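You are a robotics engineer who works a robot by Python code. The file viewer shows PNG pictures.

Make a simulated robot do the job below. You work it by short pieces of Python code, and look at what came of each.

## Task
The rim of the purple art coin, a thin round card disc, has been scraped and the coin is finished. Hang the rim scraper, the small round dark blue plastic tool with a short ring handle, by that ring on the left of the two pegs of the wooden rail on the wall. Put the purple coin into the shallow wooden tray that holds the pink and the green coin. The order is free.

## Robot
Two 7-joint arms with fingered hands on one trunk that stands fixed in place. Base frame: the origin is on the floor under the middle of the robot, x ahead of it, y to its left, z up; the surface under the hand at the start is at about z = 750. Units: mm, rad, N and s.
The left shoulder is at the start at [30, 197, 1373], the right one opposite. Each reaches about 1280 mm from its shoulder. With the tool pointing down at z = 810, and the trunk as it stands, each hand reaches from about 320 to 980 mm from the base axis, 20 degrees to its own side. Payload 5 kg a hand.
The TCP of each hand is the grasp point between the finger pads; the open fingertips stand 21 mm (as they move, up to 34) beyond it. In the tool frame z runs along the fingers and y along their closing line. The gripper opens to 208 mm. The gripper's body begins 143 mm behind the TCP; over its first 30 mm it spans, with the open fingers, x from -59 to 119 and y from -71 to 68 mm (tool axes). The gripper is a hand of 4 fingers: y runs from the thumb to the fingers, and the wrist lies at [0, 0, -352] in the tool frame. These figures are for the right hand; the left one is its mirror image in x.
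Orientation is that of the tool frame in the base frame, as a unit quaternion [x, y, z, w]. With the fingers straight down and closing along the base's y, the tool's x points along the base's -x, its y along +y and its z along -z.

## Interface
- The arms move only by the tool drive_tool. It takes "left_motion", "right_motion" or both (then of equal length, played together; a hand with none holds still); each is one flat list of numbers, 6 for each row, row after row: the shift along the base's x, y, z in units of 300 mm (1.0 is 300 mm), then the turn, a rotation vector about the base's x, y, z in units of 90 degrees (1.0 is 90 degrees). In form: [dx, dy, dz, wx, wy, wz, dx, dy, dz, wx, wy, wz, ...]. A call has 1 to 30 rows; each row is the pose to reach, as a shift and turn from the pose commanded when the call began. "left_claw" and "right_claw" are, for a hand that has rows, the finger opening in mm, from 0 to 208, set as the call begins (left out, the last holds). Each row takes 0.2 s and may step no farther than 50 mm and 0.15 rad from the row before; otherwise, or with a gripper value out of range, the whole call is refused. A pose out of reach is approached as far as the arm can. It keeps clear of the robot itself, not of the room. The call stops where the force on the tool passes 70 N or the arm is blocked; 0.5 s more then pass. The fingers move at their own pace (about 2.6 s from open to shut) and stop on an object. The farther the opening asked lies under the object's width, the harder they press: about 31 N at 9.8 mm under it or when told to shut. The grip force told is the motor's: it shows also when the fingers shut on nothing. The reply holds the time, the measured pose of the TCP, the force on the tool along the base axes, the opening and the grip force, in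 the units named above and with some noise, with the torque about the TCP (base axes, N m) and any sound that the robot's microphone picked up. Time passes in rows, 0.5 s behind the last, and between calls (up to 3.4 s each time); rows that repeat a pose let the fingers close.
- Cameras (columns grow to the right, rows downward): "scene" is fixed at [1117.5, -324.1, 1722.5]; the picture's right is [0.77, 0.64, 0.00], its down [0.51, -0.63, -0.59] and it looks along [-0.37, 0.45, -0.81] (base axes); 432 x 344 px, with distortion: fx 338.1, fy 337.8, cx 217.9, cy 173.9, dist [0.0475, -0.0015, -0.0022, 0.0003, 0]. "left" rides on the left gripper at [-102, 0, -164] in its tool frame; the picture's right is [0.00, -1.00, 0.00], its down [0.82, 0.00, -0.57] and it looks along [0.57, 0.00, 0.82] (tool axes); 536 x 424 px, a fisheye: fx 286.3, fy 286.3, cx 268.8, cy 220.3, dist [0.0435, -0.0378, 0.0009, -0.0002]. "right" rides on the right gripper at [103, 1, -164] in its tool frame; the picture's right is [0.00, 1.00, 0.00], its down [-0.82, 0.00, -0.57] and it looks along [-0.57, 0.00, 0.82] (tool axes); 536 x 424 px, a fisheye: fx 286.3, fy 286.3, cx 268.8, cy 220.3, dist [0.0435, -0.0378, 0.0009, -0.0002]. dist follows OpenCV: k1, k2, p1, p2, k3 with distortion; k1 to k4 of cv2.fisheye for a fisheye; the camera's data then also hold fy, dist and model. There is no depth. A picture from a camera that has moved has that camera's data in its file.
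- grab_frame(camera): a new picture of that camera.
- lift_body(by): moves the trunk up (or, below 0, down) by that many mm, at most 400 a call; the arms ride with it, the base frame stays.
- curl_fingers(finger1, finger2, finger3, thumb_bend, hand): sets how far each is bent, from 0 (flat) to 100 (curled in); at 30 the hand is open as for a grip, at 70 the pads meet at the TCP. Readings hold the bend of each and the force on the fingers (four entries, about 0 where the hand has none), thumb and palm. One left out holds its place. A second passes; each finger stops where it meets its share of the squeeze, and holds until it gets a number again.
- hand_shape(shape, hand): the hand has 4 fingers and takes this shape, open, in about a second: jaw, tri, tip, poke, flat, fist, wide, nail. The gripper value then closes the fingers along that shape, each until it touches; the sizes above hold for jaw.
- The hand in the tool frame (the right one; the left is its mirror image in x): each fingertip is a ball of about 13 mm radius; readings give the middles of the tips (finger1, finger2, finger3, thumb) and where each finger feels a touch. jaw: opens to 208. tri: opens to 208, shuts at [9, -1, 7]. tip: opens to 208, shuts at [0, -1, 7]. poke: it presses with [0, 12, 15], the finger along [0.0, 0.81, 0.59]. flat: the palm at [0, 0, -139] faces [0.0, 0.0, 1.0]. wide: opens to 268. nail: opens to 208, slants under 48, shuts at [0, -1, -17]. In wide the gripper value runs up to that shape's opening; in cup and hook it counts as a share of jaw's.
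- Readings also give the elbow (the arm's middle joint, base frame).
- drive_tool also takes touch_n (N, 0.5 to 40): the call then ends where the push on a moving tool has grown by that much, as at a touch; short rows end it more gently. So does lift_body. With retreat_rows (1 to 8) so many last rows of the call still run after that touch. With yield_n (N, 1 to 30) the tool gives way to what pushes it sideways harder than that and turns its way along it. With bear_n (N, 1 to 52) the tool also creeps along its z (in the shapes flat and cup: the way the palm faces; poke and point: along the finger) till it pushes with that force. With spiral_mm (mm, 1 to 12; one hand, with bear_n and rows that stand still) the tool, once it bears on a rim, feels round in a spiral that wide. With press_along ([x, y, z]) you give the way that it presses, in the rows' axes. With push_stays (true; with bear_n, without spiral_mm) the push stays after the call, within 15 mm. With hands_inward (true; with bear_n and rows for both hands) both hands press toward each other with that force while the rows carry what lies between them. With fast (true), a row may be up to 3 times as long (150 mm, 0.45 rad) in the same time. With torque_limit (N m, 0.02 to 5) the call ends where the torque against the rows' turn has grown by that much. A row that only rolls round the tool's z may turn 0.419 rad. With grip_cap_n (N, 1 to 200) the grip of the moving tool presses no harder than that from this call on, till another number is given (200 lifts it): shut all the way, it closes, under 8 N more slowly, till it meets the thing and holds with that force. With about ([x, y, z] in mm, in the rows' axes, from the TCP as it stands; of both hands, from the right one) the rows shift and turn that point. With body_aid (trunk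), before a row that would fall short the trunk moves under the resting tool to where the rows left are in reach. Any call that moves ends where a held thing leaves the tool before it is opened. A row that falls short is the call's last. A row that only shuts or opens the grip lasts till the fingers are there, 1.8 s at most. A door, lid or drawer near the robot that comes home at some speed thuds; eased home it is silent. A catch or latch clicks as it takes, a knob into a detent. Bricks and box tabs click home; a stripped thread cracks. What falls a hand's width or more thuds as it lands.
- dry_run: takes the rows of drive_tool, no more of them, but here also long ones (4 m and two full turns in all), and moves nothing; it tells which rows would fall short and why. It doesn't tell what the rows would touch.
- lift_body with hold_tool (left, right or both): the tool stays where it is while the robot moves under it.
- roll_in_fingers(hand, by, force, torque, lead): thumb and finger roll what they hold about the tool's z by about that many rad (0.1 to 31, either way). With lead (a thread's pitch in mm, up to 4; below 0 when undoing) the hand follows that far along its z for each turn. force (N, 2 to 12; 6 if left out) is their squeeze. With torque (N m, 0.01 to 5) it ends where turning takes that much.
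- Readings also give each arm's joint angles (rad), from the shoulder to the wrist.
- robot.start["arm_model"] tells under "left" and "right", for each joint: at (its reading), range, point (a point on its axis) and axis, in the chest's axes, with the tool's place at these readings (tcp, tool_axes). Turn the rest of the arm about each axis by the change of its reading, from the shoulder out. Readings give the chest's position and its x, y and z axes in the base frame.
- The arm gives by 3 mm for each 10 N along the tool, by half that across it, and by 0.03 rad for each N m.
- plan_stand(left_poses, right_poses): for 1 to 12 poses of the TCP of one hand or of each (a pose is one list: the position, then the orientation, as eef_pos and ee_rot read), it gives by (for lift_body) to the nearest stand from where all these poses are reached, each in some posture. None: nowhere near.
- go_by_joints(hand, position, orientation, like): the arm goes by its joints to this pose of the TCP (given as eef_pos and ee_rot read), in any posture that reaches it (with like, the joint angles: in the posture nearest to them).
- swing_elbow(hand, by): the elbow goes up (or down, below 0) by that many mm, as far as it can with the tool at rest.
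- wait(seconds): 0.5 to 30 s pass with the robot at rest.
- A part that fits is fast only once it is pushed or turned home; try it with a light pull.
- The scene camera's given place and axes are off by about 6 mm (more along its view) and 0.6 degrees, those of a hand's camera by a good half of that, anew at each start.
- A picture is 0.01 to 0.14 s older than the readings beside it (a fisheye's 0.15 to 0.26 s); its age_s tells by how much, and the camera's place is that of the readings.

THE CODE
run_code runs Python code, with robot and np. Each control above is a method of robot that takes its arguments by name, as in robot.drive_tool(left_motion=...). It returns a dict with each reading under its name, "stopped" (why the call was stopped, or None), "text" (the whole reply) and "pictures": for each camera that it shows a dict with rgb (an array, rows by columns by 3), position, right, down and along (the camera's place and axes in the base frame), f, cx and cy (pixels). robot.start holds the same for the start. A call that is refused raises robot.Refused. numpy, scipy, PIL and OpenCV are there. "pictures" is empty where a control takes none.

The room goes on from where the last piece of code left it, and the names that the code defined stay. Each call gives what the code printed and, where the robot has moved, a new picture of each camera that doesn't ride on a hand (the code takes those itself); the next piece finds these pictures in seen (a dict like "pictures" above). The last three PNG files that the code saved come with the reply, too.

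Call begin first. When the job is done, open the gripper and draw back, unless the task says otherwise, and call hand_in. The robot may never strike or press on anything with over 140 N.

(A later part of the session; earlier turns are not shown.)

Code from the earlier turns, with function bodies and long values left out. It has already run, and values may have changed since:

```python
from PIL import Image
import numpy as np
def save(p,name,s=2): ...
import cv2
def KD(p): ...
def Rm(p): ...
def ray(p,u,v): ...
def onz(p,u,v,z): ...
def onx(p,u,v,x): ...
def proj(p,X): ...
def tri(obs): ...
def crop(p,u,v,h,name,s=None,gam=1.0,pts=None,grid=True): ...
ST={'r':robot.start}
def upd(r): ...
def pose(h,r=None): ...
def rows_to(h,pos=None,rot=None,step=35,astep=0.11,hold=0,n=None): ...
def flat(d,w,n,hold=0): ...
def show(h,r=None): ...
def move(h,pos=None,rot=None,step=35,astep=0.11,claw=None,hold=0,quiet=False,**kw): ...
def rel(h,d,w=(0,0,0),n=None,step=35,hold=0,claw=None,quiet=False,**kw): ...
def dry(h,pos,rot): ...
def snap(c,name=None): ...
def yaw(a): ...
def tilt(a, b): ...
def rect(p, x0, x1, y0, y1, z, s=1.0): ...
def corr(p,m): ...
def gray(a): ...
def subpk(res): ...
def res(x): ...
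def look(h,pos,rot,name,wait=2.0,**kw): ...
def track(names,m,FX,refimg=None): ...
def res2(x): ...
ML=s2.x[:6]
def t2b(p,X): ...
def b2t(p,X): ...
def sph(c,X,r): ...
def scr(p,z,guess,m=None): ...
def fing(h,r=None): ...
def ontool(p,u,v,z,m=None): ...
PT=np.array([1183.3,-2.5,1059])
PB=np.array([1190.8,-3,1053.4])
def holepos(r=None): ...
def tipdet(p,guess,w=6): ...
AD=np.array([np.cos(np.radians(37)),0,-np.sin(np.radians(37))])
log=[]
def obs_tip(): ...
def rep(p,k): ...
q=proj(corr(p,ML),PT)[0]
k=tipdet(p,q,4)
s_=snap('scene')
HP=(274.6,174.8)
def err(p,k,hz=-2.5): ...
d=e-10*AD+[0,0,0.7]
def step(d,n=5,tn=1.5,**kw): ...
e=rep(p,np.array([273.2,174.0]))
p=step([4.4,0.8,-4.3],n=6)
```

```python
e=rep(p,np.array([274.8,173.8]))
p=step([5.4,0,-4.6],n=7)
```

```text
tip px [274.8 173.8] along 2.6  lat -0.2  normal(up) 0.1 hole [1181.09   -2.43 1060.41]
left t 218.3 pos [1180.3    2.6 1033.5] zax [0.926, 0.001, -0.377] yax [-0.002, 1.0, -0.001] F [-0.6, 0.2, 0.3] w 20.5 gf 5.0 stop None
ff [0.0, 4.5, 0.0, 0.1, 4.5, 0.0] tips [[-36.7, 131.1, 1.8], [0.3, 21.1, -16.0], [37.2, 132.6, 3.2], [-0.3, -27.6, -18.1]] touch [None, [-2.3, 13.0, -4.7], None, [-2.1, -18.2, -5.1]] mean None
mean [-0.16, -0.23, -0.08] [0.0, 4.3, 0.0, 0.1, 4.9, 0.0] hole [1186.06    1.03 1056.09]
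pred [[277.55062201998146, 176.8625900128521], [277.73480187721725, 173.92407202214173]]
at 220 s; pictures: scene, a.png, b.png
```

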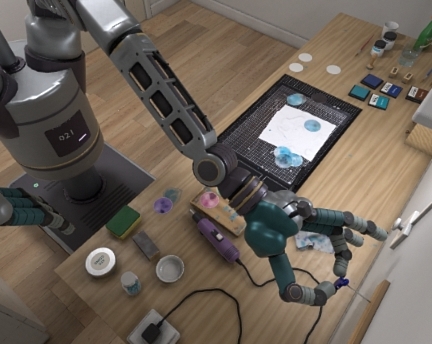

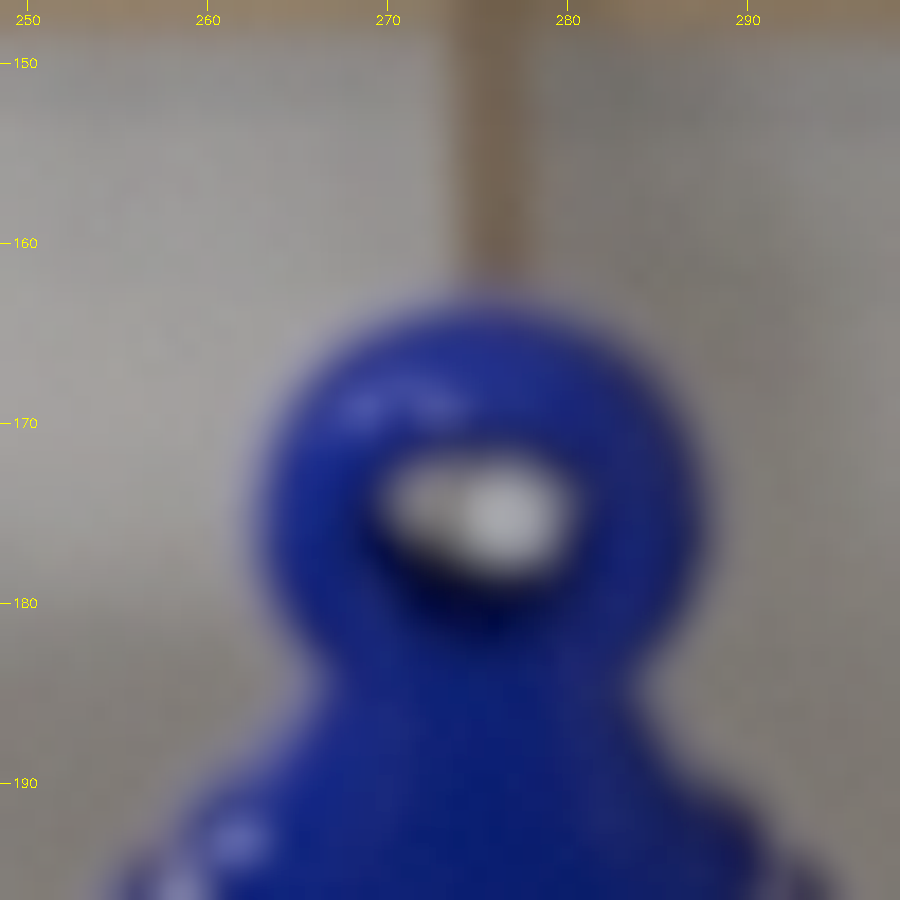

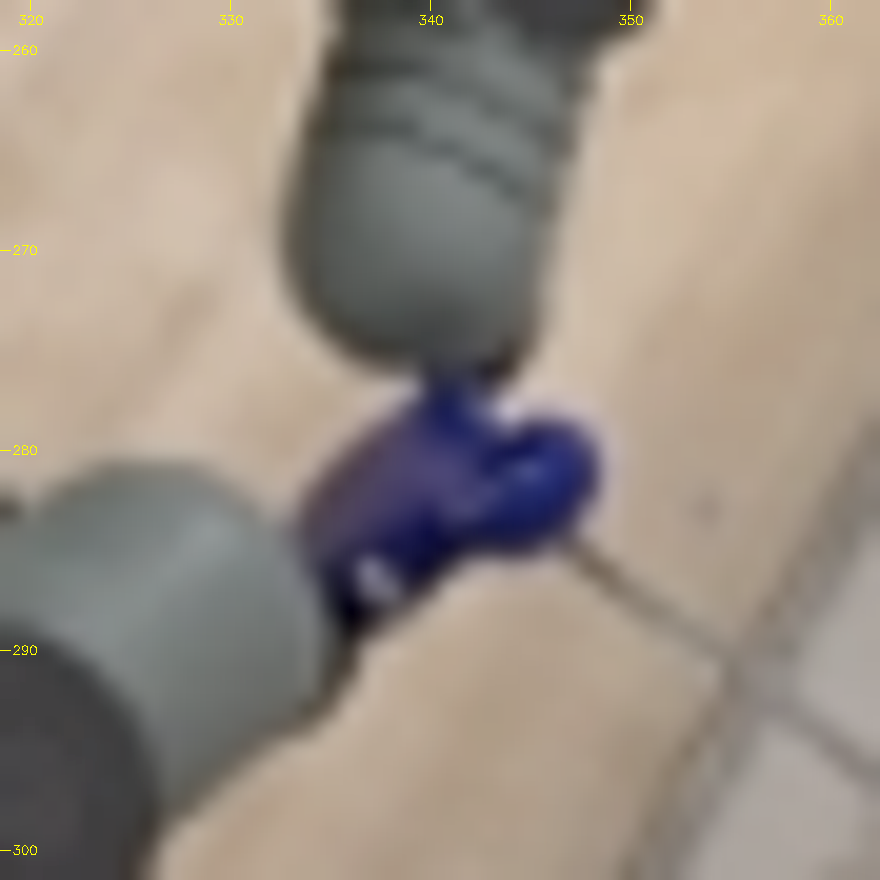

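```python
def outline(p):
    a=cv2.resize(p['rgb'][150:235,245:305],None,fx=8,fy=8,interpolation=cv2.INTER_CUBIC).astype(float)
    k=a[...,2]-(a[...,0]+a[...,1])/2; mk=k>18
    cs,_=cv2.findContours(mk.astype(np.uint8),cv2.RETR_EXTERNAL,cv2.CHAIN_APPROX_NONE); ct=max(cs,key=cv2.contourArea)[:,0]
    return (ct+.5)/8-.5+[245,150]
PREF=log[-1][0]; o0=outline(PREF); o1=outline(p)
print(o0.min(0),o0.max(0),o1.min(0),o1.max(0))
Image.fromarray(np.hstack([crop(PREF,275,193,40,None,s=10,gam=.6,pts=o0[::12]),crop(p,275,193,40,None,s=10,gam=.6,pts=o0[::12])])).save('a.png')
```

```text
[252.19 161.81] [296.06 223.81] [252.44 162.69] [296.06 222.94]
at 220 s; pictures: a.png
```

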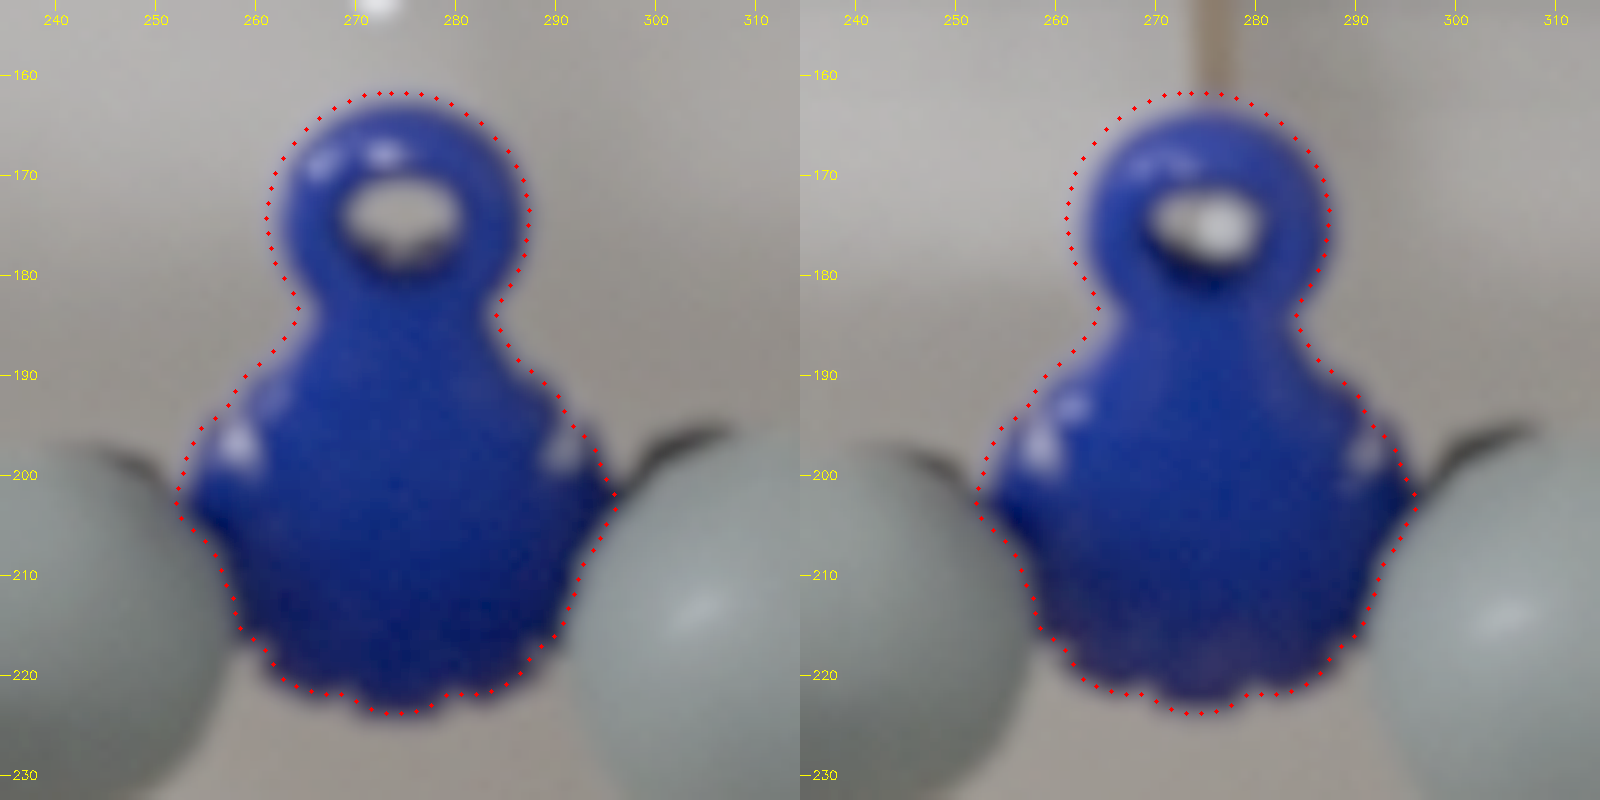

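```python
p=step([0.5,-1.3,0.5],n=3)
a1=crop(p,274,172,25,None,s=12,gam=.8); o1=outline(p); print(o1.min(0),o1.max(0))
p=step([3.0,0,-2.0],n=5)
a2=crop(p,274,172,25,None,s=12,gam=.8); o1=outline(p); print(o1.min(0),o1.max(0))
Image.fromarray(np.hstack([a1,a2])).save('a.png')
```

```text
left t 221.2 pos [1180.5    1.7 1033.1] zax [0.926, 0.001, -0.377] yax [-0.002, 1.0, -0.001] F [0.2, -0.1, -0.9] w 20.4 gf 4.9 stop stopped in row 3 (left hand): the force on the tool changed by as much as was asked; the commanded pose now lies on the row's line, as far along as the tool got
ff [0.0, 4.6, 0.0, 0.0, 4.1, 0.2] tips [[-36.7, 131.1, 1.8], [0.1, 21.9, -16.3], [37.2, 132.6, 3.2], [-0.3, -27.6, -18.1]] touch [None, [-1.5, 13.8, -5.0], None, [-2.4, -17.7, -4.9]] mean None
mean [-1.33, -0.09, -2.28] [0.1, 4.8, 0.0, 0.0, 4.8, 0.1] hole [1187.46   -0.66 1057.89]
pred [[275.6773750778168, 178.6867019351881], [275.9483226696327, 175.68703190770302]]
[252.44 164.31] [295.94 222.94]
left t 224.0 pos [1183.6    1.2 1032.6] zax [0.926, 0.001, -0.377] yax [-0.002, 1.0, -0.001] F [-1.6, 0.4, 0.2] w 20.3 gf 5.2 stop None
ff [0.1, 4.8, 0.0, 0.1, 4.7, 0.0] tips [[-36.7, 131.1, 1.8], [0.1, 21.9, -16.3], [37.2, 132.6, 3.2], [-0.3, -27.6, -18.1]] touch [None, [-1.3, 12.4, -4.5], None, [-0.4, -18.5, -3.5]] mean None
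mean [-0.08, 0.12, 0.0] [0.0, 4.6, 0.1, 0.0, 4.8, 0.1] hole [1190.16   -0.86 1056.79]
pred [[275.1680953786349, 179.446103208065], [275.464175927947, 176.3296972398208]]
[252.56 166.94] [295.81 221.81]
at 226 s; pictures: scene, b.png, a.png
```

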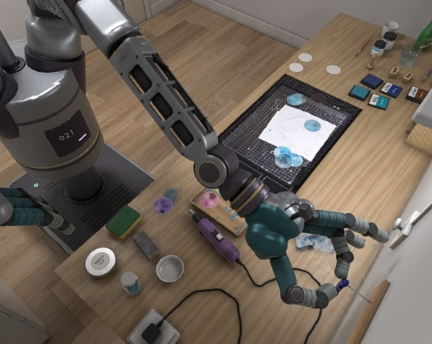

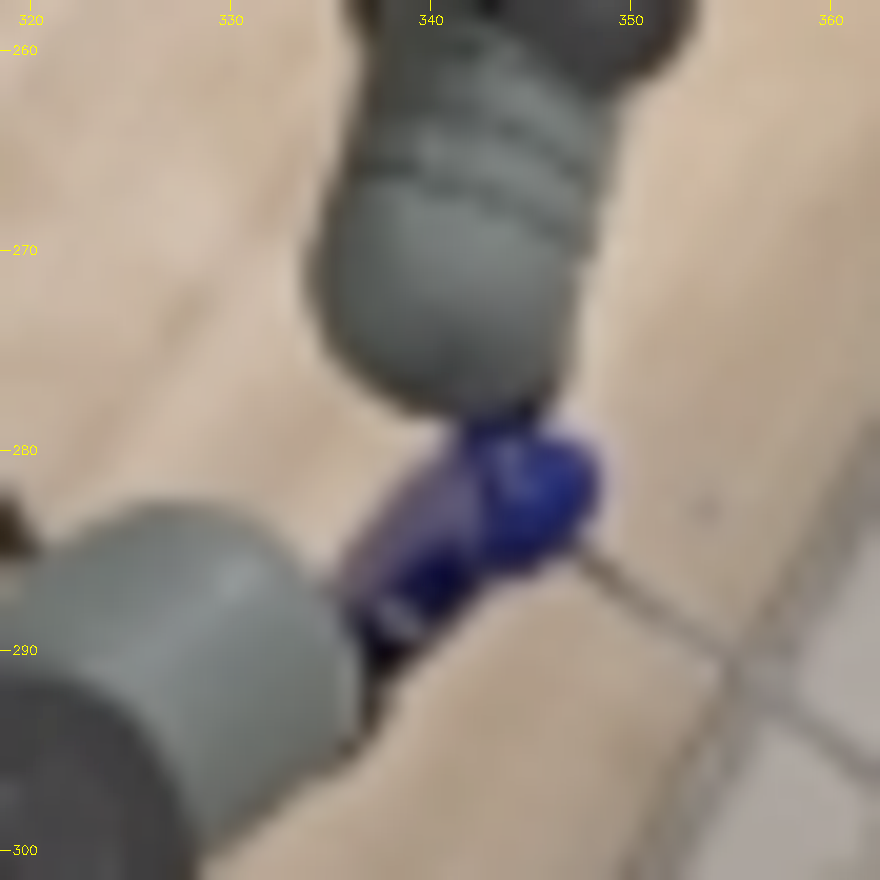

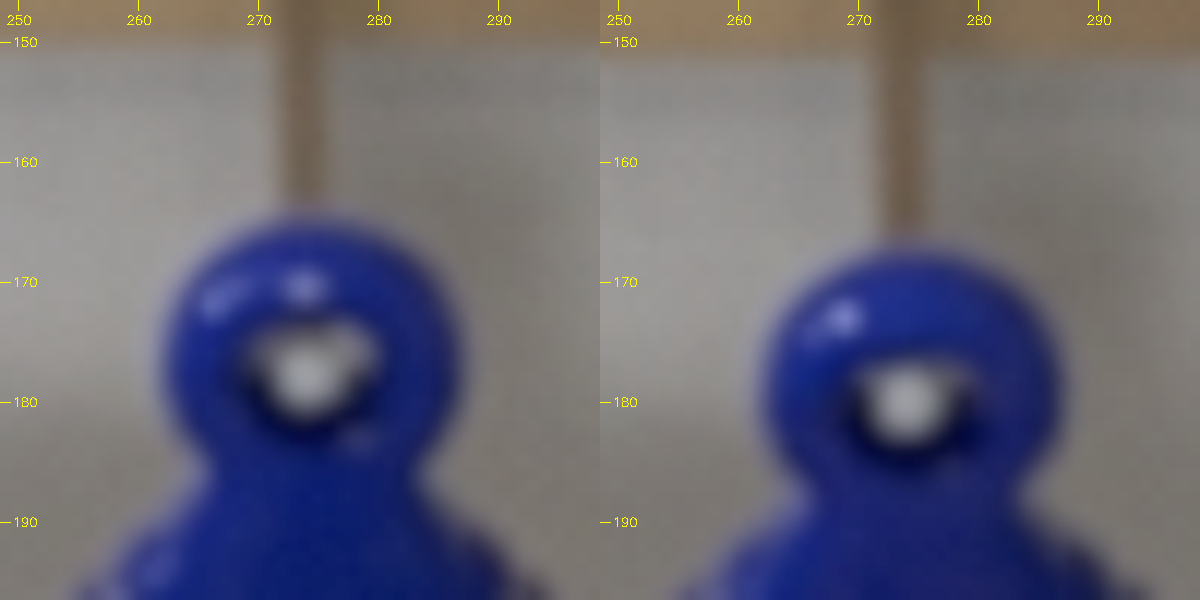

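```python
def st2(d,n=3,tn=2.5):
    r=rel('left',d,n=n,touch_n=tn,quiet=True); s0=r['stopped']; r=upd(robot.wait(seconds=1.2))
    p=snap('left'); o=outline(p); s_=snap('scene')
    print(d,'stop' if s0 else '','F',r['left_mean force'],r['left_finger forces'][1],r['left_finger forces'][4],'w',r['left_width'],'tcp',r['left_eef_pos'],'top %.1f bot %.1f'%(o[:,1].min(),o[:,1].max()),'pred',proj(corr(p,ML),PT)[0])
    return p,np.vstack([crop(p,274,176,25,None,s=10,gam=.7),crop(s_,344,283,25,None,s=10,gam=.8)])
ims=[]
for d in ([0,0,-1.3],[0,0,-1.3]):
    p,a=st2(d); ims.append(a)
Image.fromarray(np.hstack(ims)).save('a.png')
```

```text
[0, 0, -1.3]  F [0.44, 0.72, 1.99] 4.8 4.2 w 20.3 tcp [1183.5, 0.7, 1031.0] top 164.7 bot 221.6 pred [273.98 175.75]
[0, 0, -1.3]  F [0.71, -0.24, 2.23] 4.6 4.7 w 20.3 tcp [1182.4, 0.5, 1030.0] top 163.1 bot 221.2 pred [276.61 175.51]
at 230 s; pictures: scene, a.png
```

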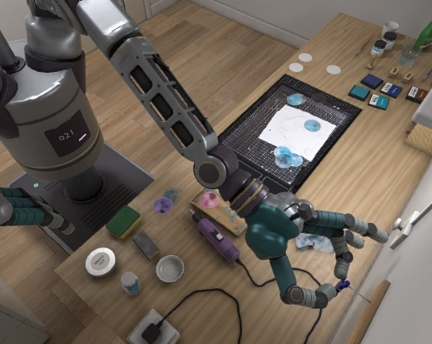

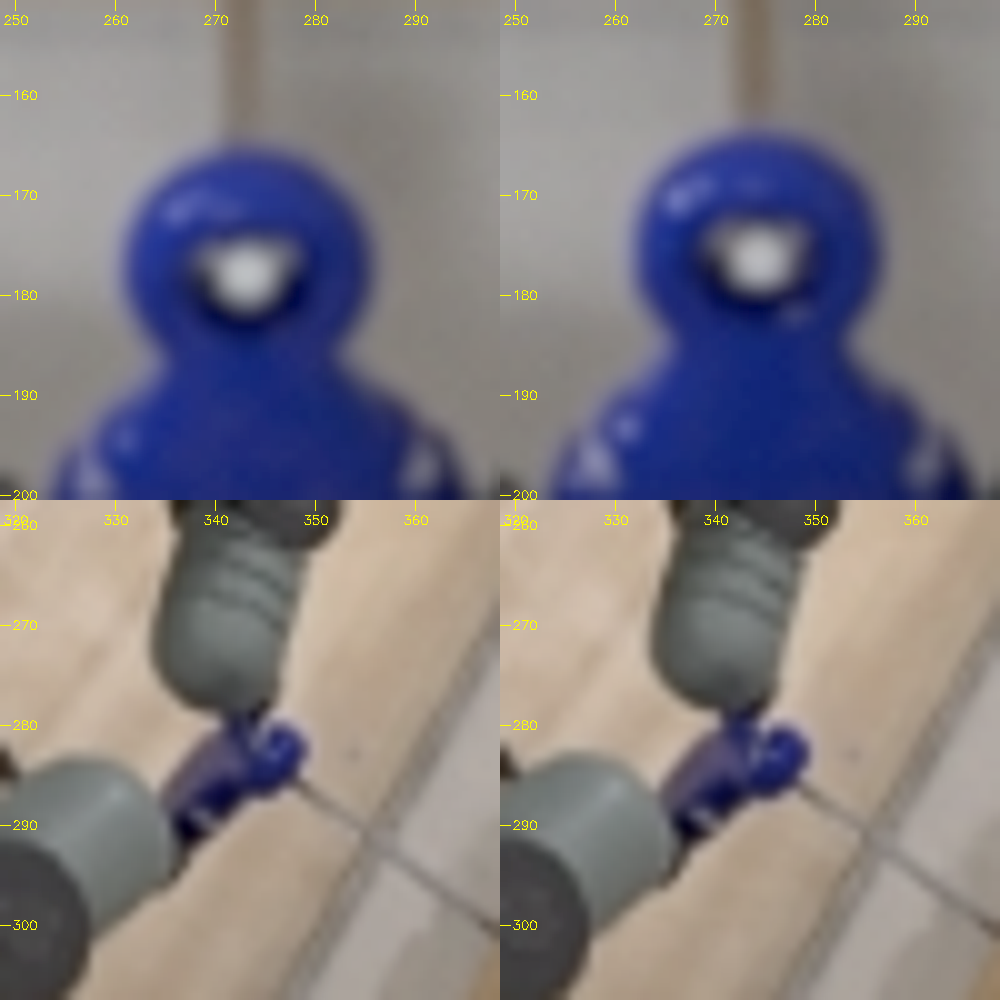

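```python
ims=[]
for d in ([1.6,0,-0.9],[1.6,0,-1.1]):
    p,a=st2(d); ims.append(a)
Image.fromarray(np.hstack(ims)).save('a.png')
```

```text
[1.6, 0, -0.9]  F [0.13, 0.08, -0.05] 4.3 4.1 w 20.3 tcp [1184.7, 1.8, 1029.1] top 162.6 bot 220.3 pred [277.4  175.49]
[1.6, 0, -1.1]  F [0.63, -0.01, 1.88] 4.2 4.2 w 20.3 tcp [1186.7, 1.7, 1026.6] top 160.8 bot 219.3 pred [276.32 175.5 ]
at 235 s; pictures: scene, a.png
```

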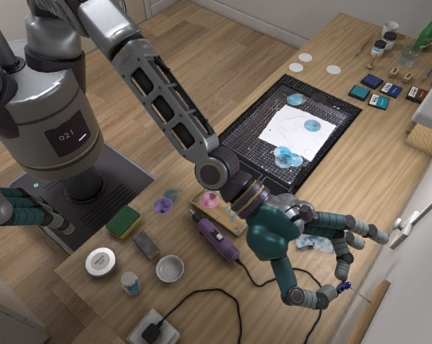

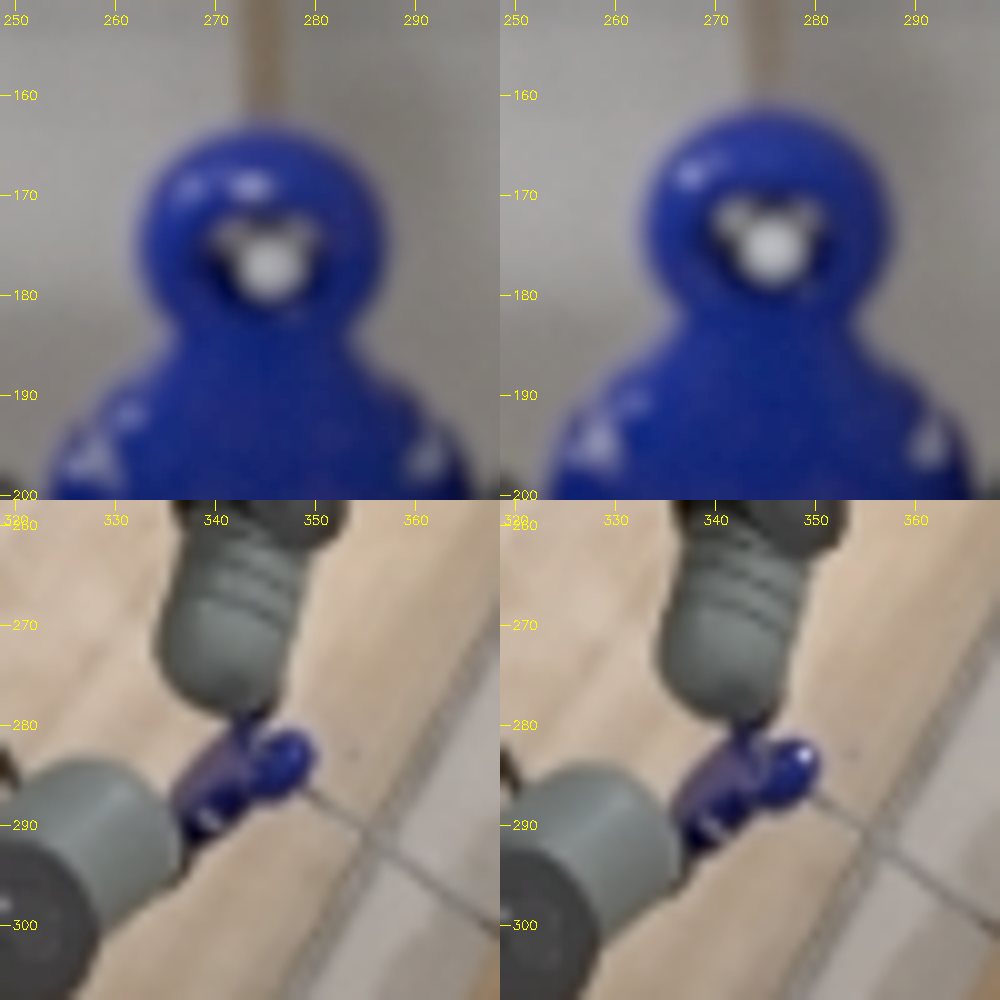

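```python
ims=[]
for d in ([1.8,0,0.0],[2.2,0,-0.2],[2.5,0,-0.2]):
    p,a=st2(d); ims.append(a)
    if np.linalg.norm(ST['r']['left_mean force'])>1.5: break
Image.fromarray(np.hstack(ims)).save('a.png')
```

```text
[1.8, 0, 0.0]  F [-0.04, 0.08, -0.5] 4.1 3.8 w 20.2 tcp [1188.9, 1.2, 1027.9] top 161.3 bot 218.2 pred [275.9  179.98]
[2.2, 0, -0.2]  F [-0.45, 0.53, -0.62] 4.3 3.7 w 20.2 tcp [1189.8, 2.4, 1027.2] top 162.8 bot 217.6 pred [275.16 182.57]
[2.5, 0, -0.2]  F [-0.31, 0.03, -0.5] 4.2 4.1 w 20.2 tcp [1192.6, 1.3, 1026.6] top 163.8 bot 217.1 pred [276.04 185.87]
at 242 s; pictures: scene, a.png
```

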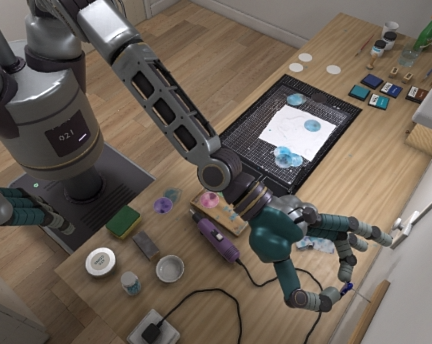

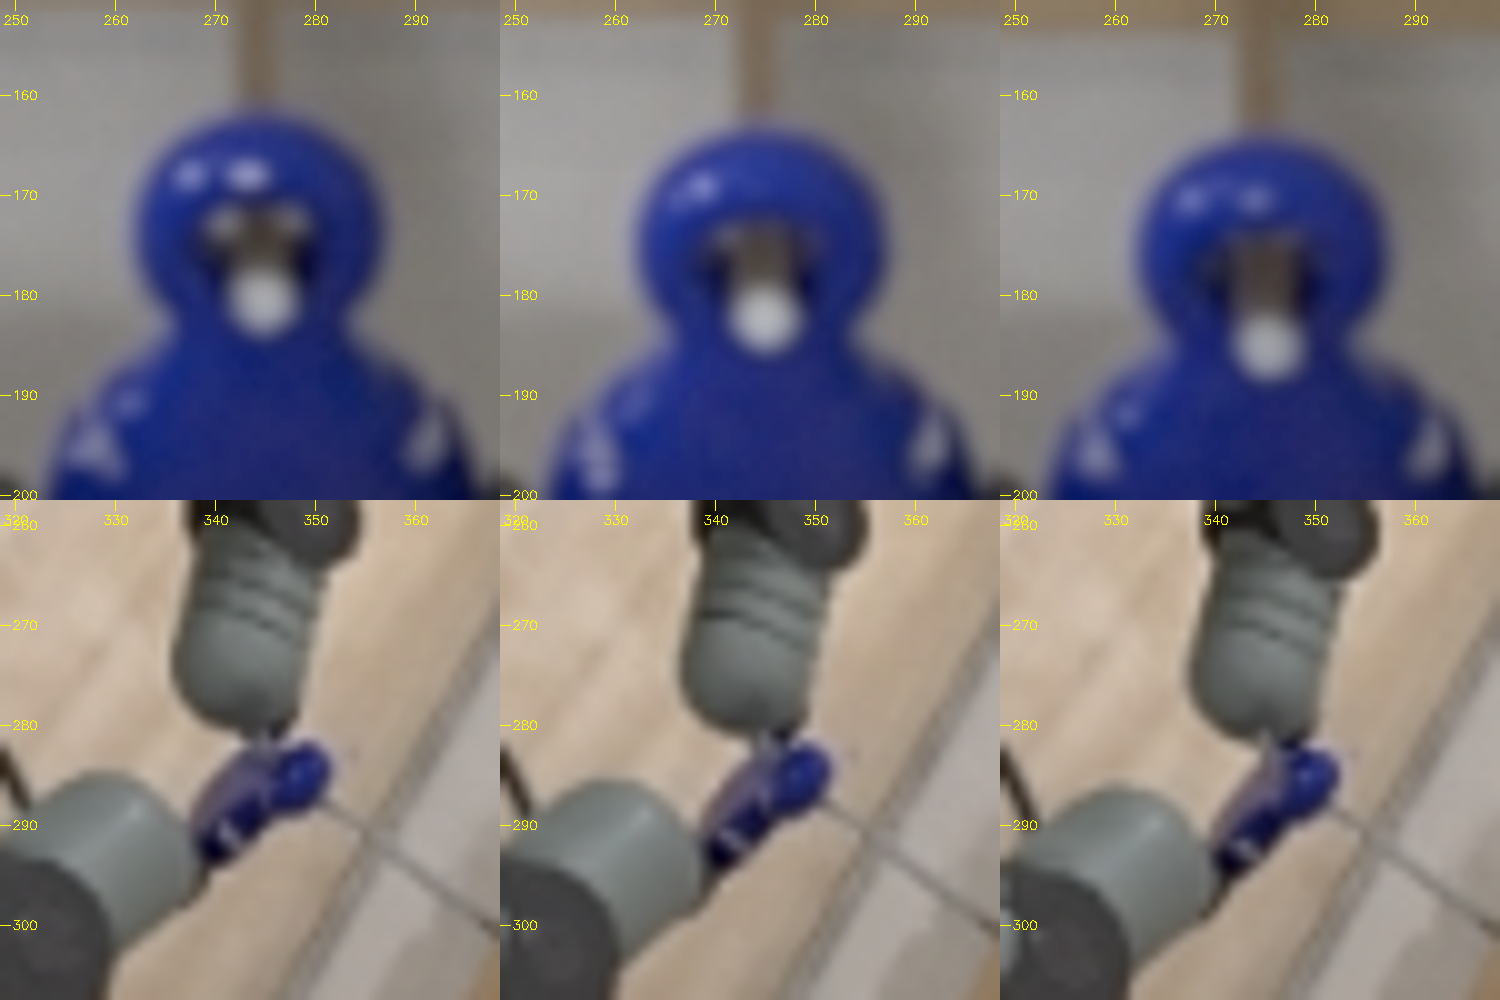

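```python
ims=[]
for d in ([1.0,0,-0.9],[3,0,-0.5],[3.5,0,-0.4],[3.5,0,-0.3]):
    F=np.array(ST['r']['left_mean force']); d=np.array(d,float)
    if len(ims): d[2]+=np.clip(F[2]*.4,-.5,.7)
    p,a=st2(d); ims.append(a)
    if np.linalg.norm(ST['r']['left_mean force'])>2.5 or outline(p)[:,1].min()>169: break
Image.fromarray(np.hstack(ims)).save('a.png')
```

```text
[ 1.   0.  -0.9]  F [0.02, -0.04, -0.16] 4.2 4.1 w 20.2 tcp [1193.3, 1.2, 1026.1] top 163.8 bot 216.8 pred [276.07 184.84]
[ 3.    0.   -0.56]  F [0.08, -0.71, 0.2] 3.8 4.5 w 19.3 tcp [1197.6, 1.7, 1025.8] top 163.9 bot 216.6 pred [278.82 190.33]
[ 3.5   0.   -0.32]  F [-0.04, 0.08, 0.0] 4.6 4.6 w 19.3 tcp [1201.7, 2.2, 1026.0] top 165.2 bot 215.4 pred [276.06 196.01]
[ 3.5  0.  -0.3]  F [0.04, 0.18, 0.16] 4.8 4.4 w 19.3 tcp [1204.4, 0.5, 1024.5] top 165.1 bot 215.8 pred [273.39 199.31]
at 251 s; pictures: scene, a.png
```

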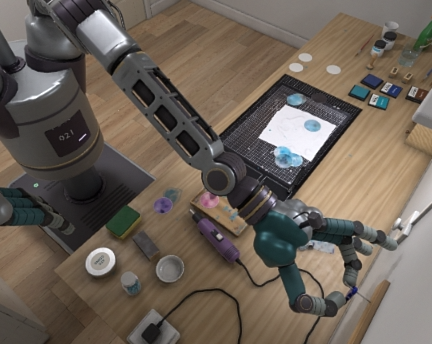

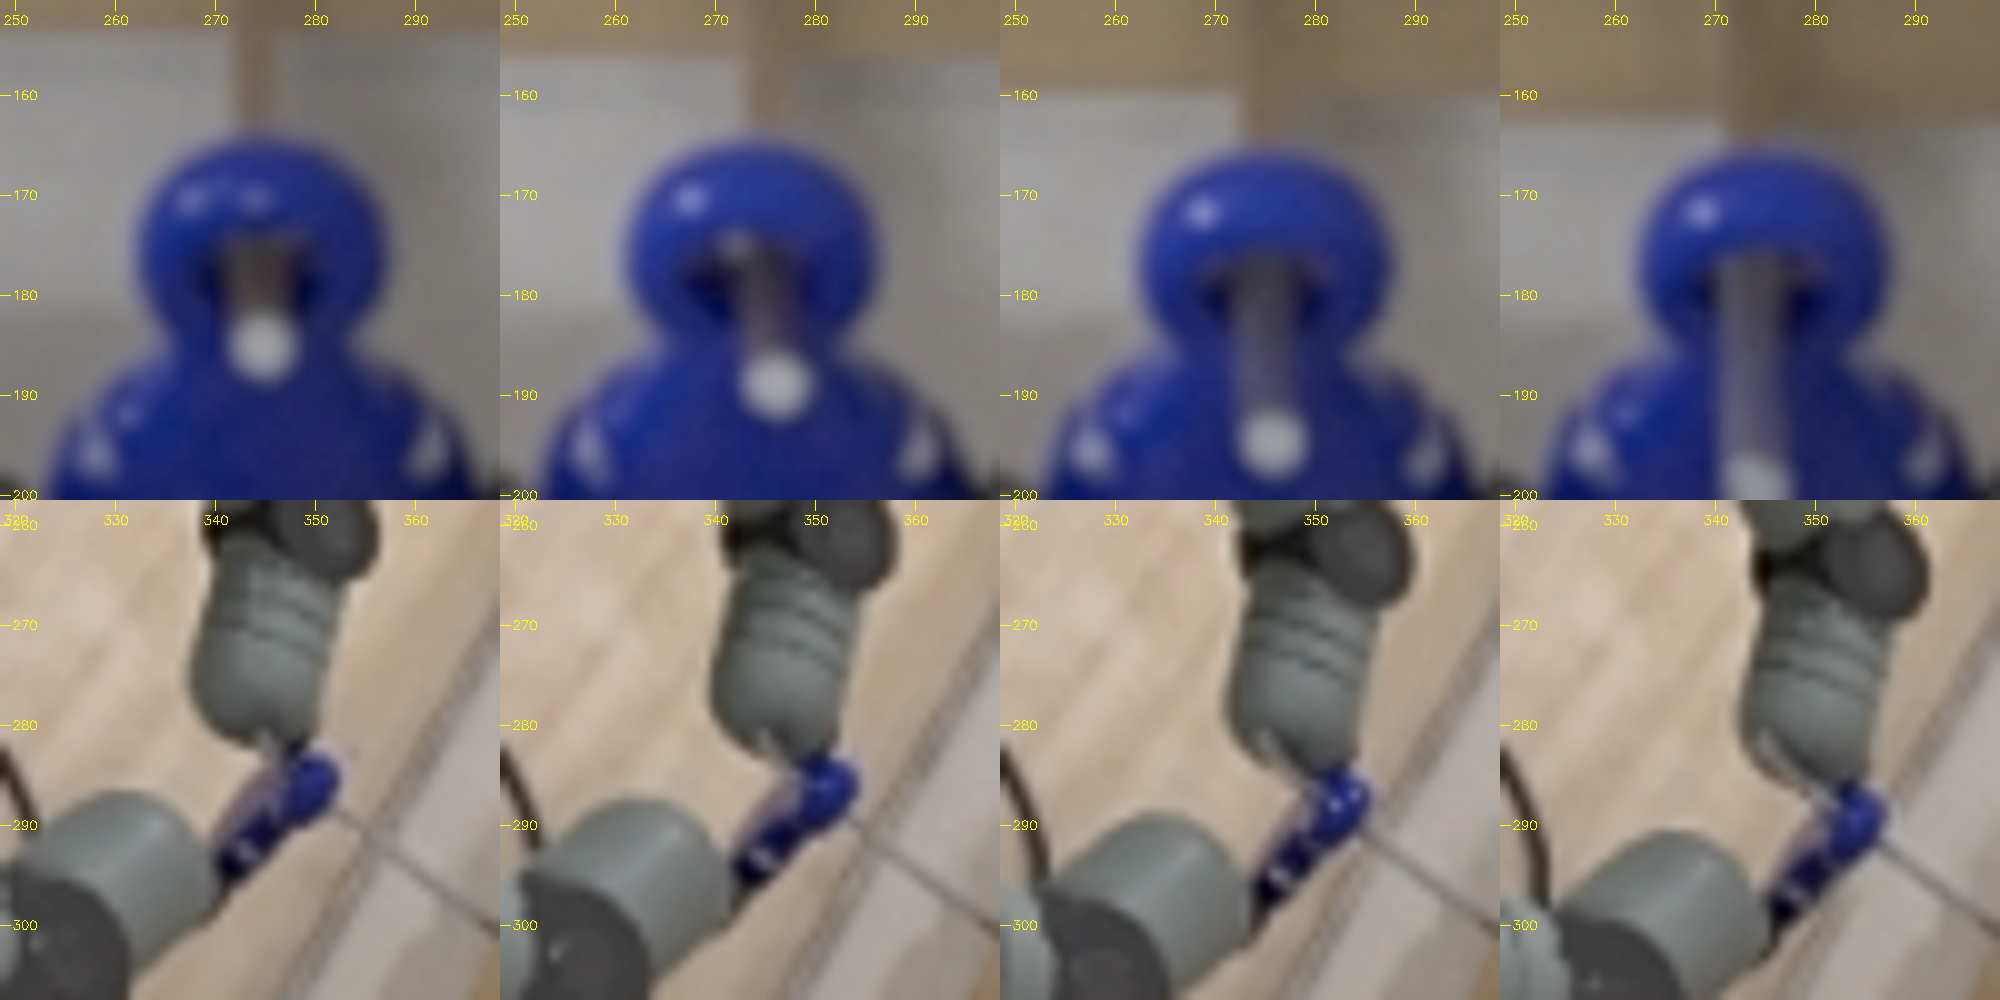

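```python
ims=[]
for d in ([3.0,0.3,-0.25],[3,0,-0.25],[3,0,-0.25]):
    F=np.array(ST['r']['left_mean force']); d=np.array(d,float)
    d[2]+=np.clip(F[2]*.4,-.5,.7); d[1]+=np.clip(F[1]*.5,-.5,.5)
    p,a=st2(d); ims.append(a)
    if np.linalg.norm(ST['r']['left_mean force'])>2.5 or outline(p)[:,1].min()>170: break
Image.fromarray(np.hstack(ims)).save('a.png'); save(p,'b.png')
```

```text
[ 3.    0.39 -0.19]  F [0.03, -0.08, -0.2] 4.7 4.5 w 19.3 tcp [1206.4, 1.9, 1024.6] top 165.2 bot 215.8 pred [275.44 203.01]
[ 3.   -0.04 -0.33]  F [-0.06, 0.1, -0.19] 4.5 4.5 w 19.3 tcp [1209.6, 2.8, 1024.7] top 165.3 bot 215.2 pred [279.97 205.57]
[ 3.    0.05 -0.33]  F [0.29, 0.09, 0.01] 4.6 4.5 w 19.3 tcp [1212.7, 3.1, 1024.9] top 165.3 bot 215.2 pred [277.74 210.66]
at 258 s; pictures: scene, a.png, b.png
```

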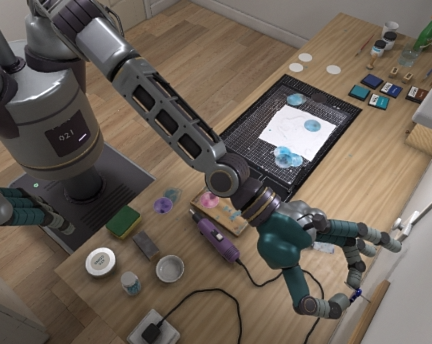

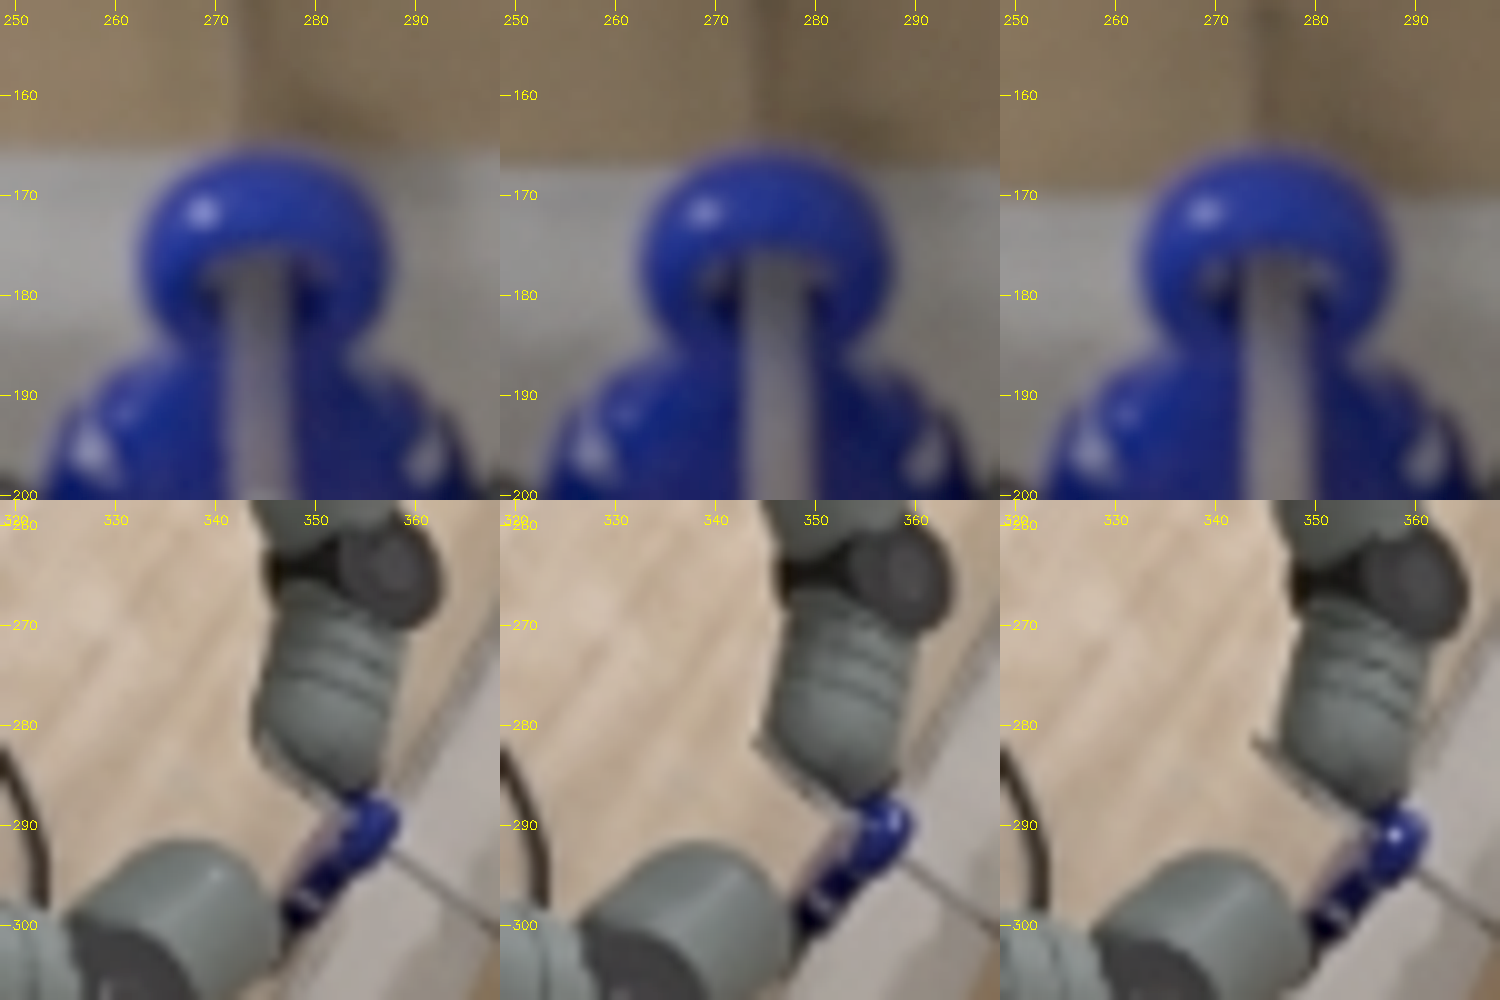

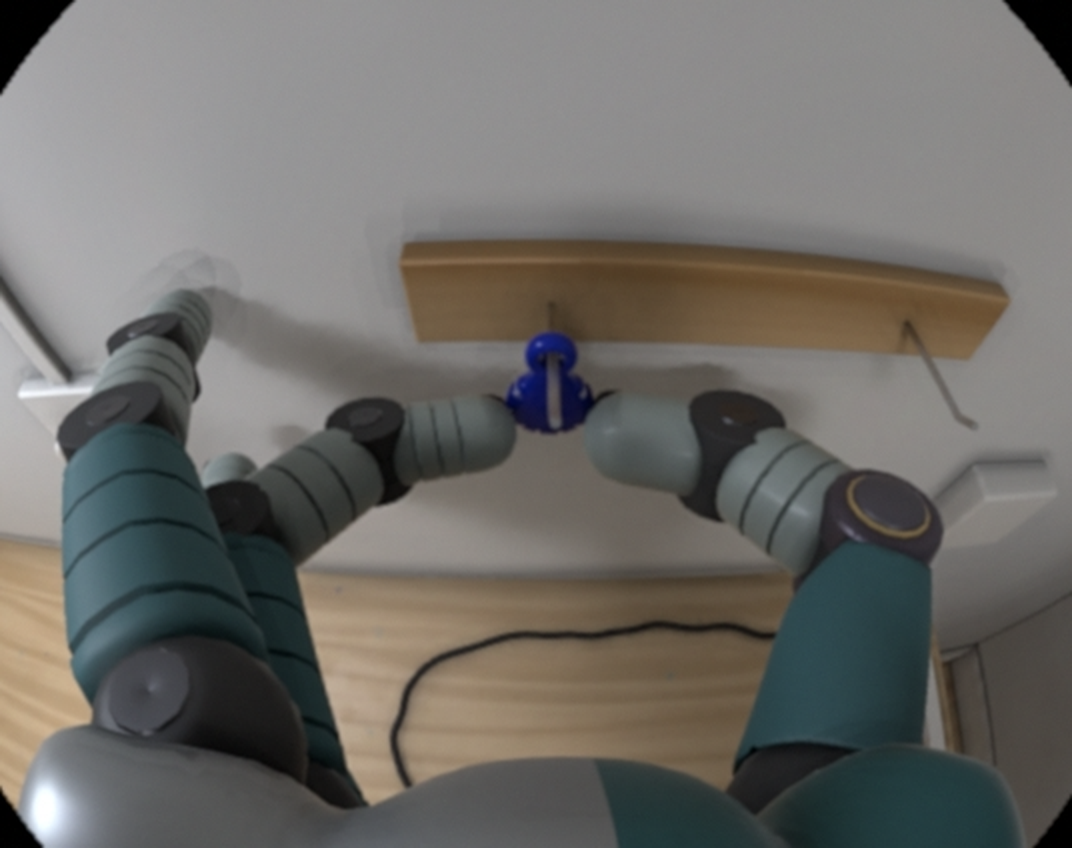

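```python
r=rel('left',[0,0,0],n=10,claw=45); fing('left')
upd(robot.wait(seconds=2))
p=snap('left'); crop(p,274,185,60,'a.png',gam=.8); s_=snap('scene'); crop(s_,355,290,30,'b.png',gam=.8)
```

```text
left t 261.1 pos [1212.7    3.1 1025. ] zax [0.927, -0.002, -0.375] yax [0.001, 1.0, -0.002] F [-0.9, 0.2, -0.1] w 43.5 gf 0.2 stop None
ff [0.0, 0.1, 0.1, 0.1, 0.0, 0.0] tips [[-37.2, 164.2, -18.1], [-0.4, 35.2, -15.6], [36.4, 164.7, -19.6], [-0.2, -38.4, -18.0]] touch None mean [-0.11, -0.02, -0.04]
at 263 s; pictures: scene, a.png, b.png
```

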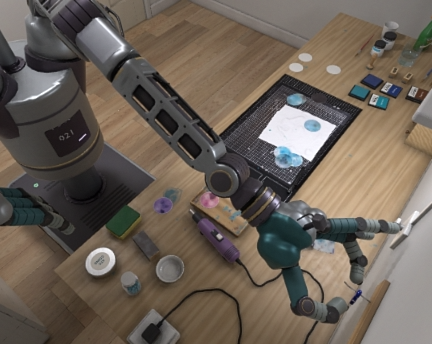

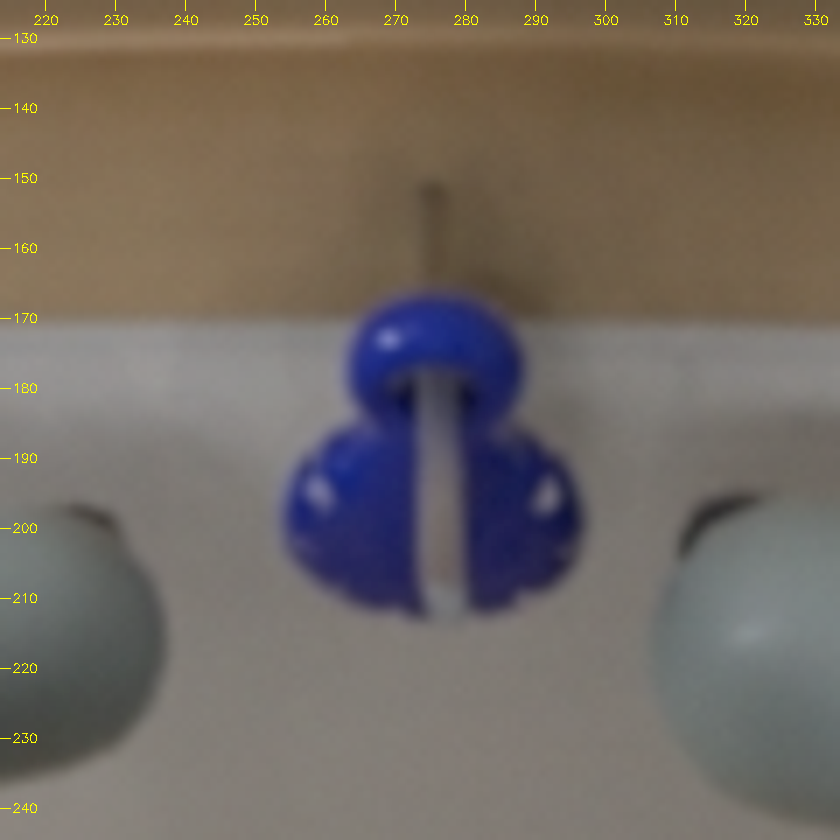

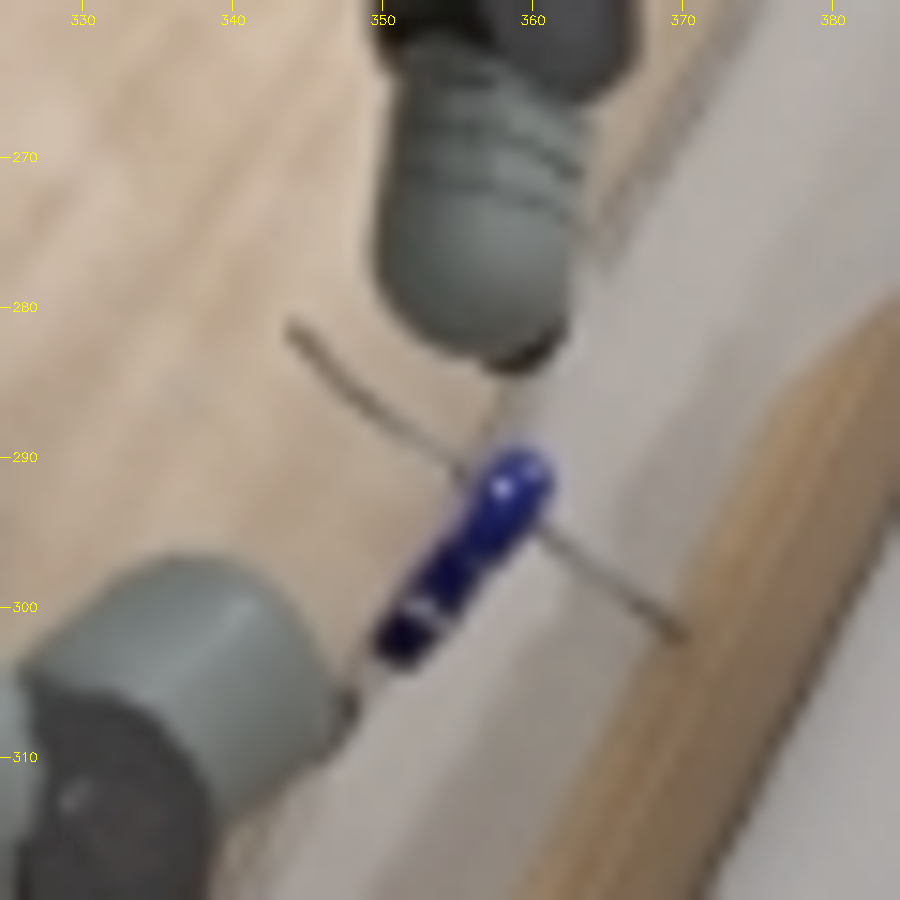

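```python
rel('left',[-25,0,-2],n=8); rel('left',[-80,0,10],n=8); upd(robot.wait(seconds=1))
p=snap('left'); crop(p,272,140,70,'a.png',gam=.8)
move('left',[900,100,1080],tilt(0,-45))
upd(robot.hand_shape(shape='jaw',hand='left'))
p=look('left',[740,90,950],tilt(0,-25),'T0',claw=208,grip_cap_n=200); save(p,'b.png')
print(ST['r']['left_elbow'],ST['r']['left_joint angles'])
p=look('left',[590,10,900],tilt(0,-25),'T1'); save(p,'c.png')
print(ST['r']['left_elbow'],ST['r']['left_joint angles'])
```

```text
left t 265.8 pos [1185.7    2.3 1022.1] zax [0.927, -0.002, -0.375] yax [0.001, 1.0, -0.002] F [0.2, -0.6, 0.4] w 43.5 gf 0.0 stop None
left t 268.4 pos [1107.7    2.5 1032.6] zax [0.926, -0.003, -0.377] yax [0.002, 1.0, -0.003] F [0.0, 0.5, 0.2] w 43.5 gf 0.0 stop None
left t 271.4 pos [ 902.2  100.1 1076.6] zax [0.707, -0.004, -0.707] yax [0.002, 1.0, -0.004] F [0.4, 0.5, -0.1] w 43.5 gf 0.2 stop None
left t 276.6 pos [740.   88.  952.2] zax [0.429, 0.002, -0.903] yax [-0.0, 1.0, 0.002] F [0.2, 0.3, -0.6] w 208.0 gf 0.0 stop None
[252.7, 30.3, 1564.3] [-1.021, 0.822, -1.044, 1.991, 0.794, 0.354, 1.075]
left t 280.3 pos [589.5  10.3 900.2] zax [0.42, -0.003, -0.908] yax [-0.003, 1.0, -0.005] F [-0.5, -0.1, -0.4] w 208.0 gf 0.0 stop None
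[189.6, 18.1, 1587.1] [-1.194, 0.752, -0.894, 2.314, 0.906, 0.08, 1.127]
at 280 s; pictures: scene, a.png, b.png, c.png
```

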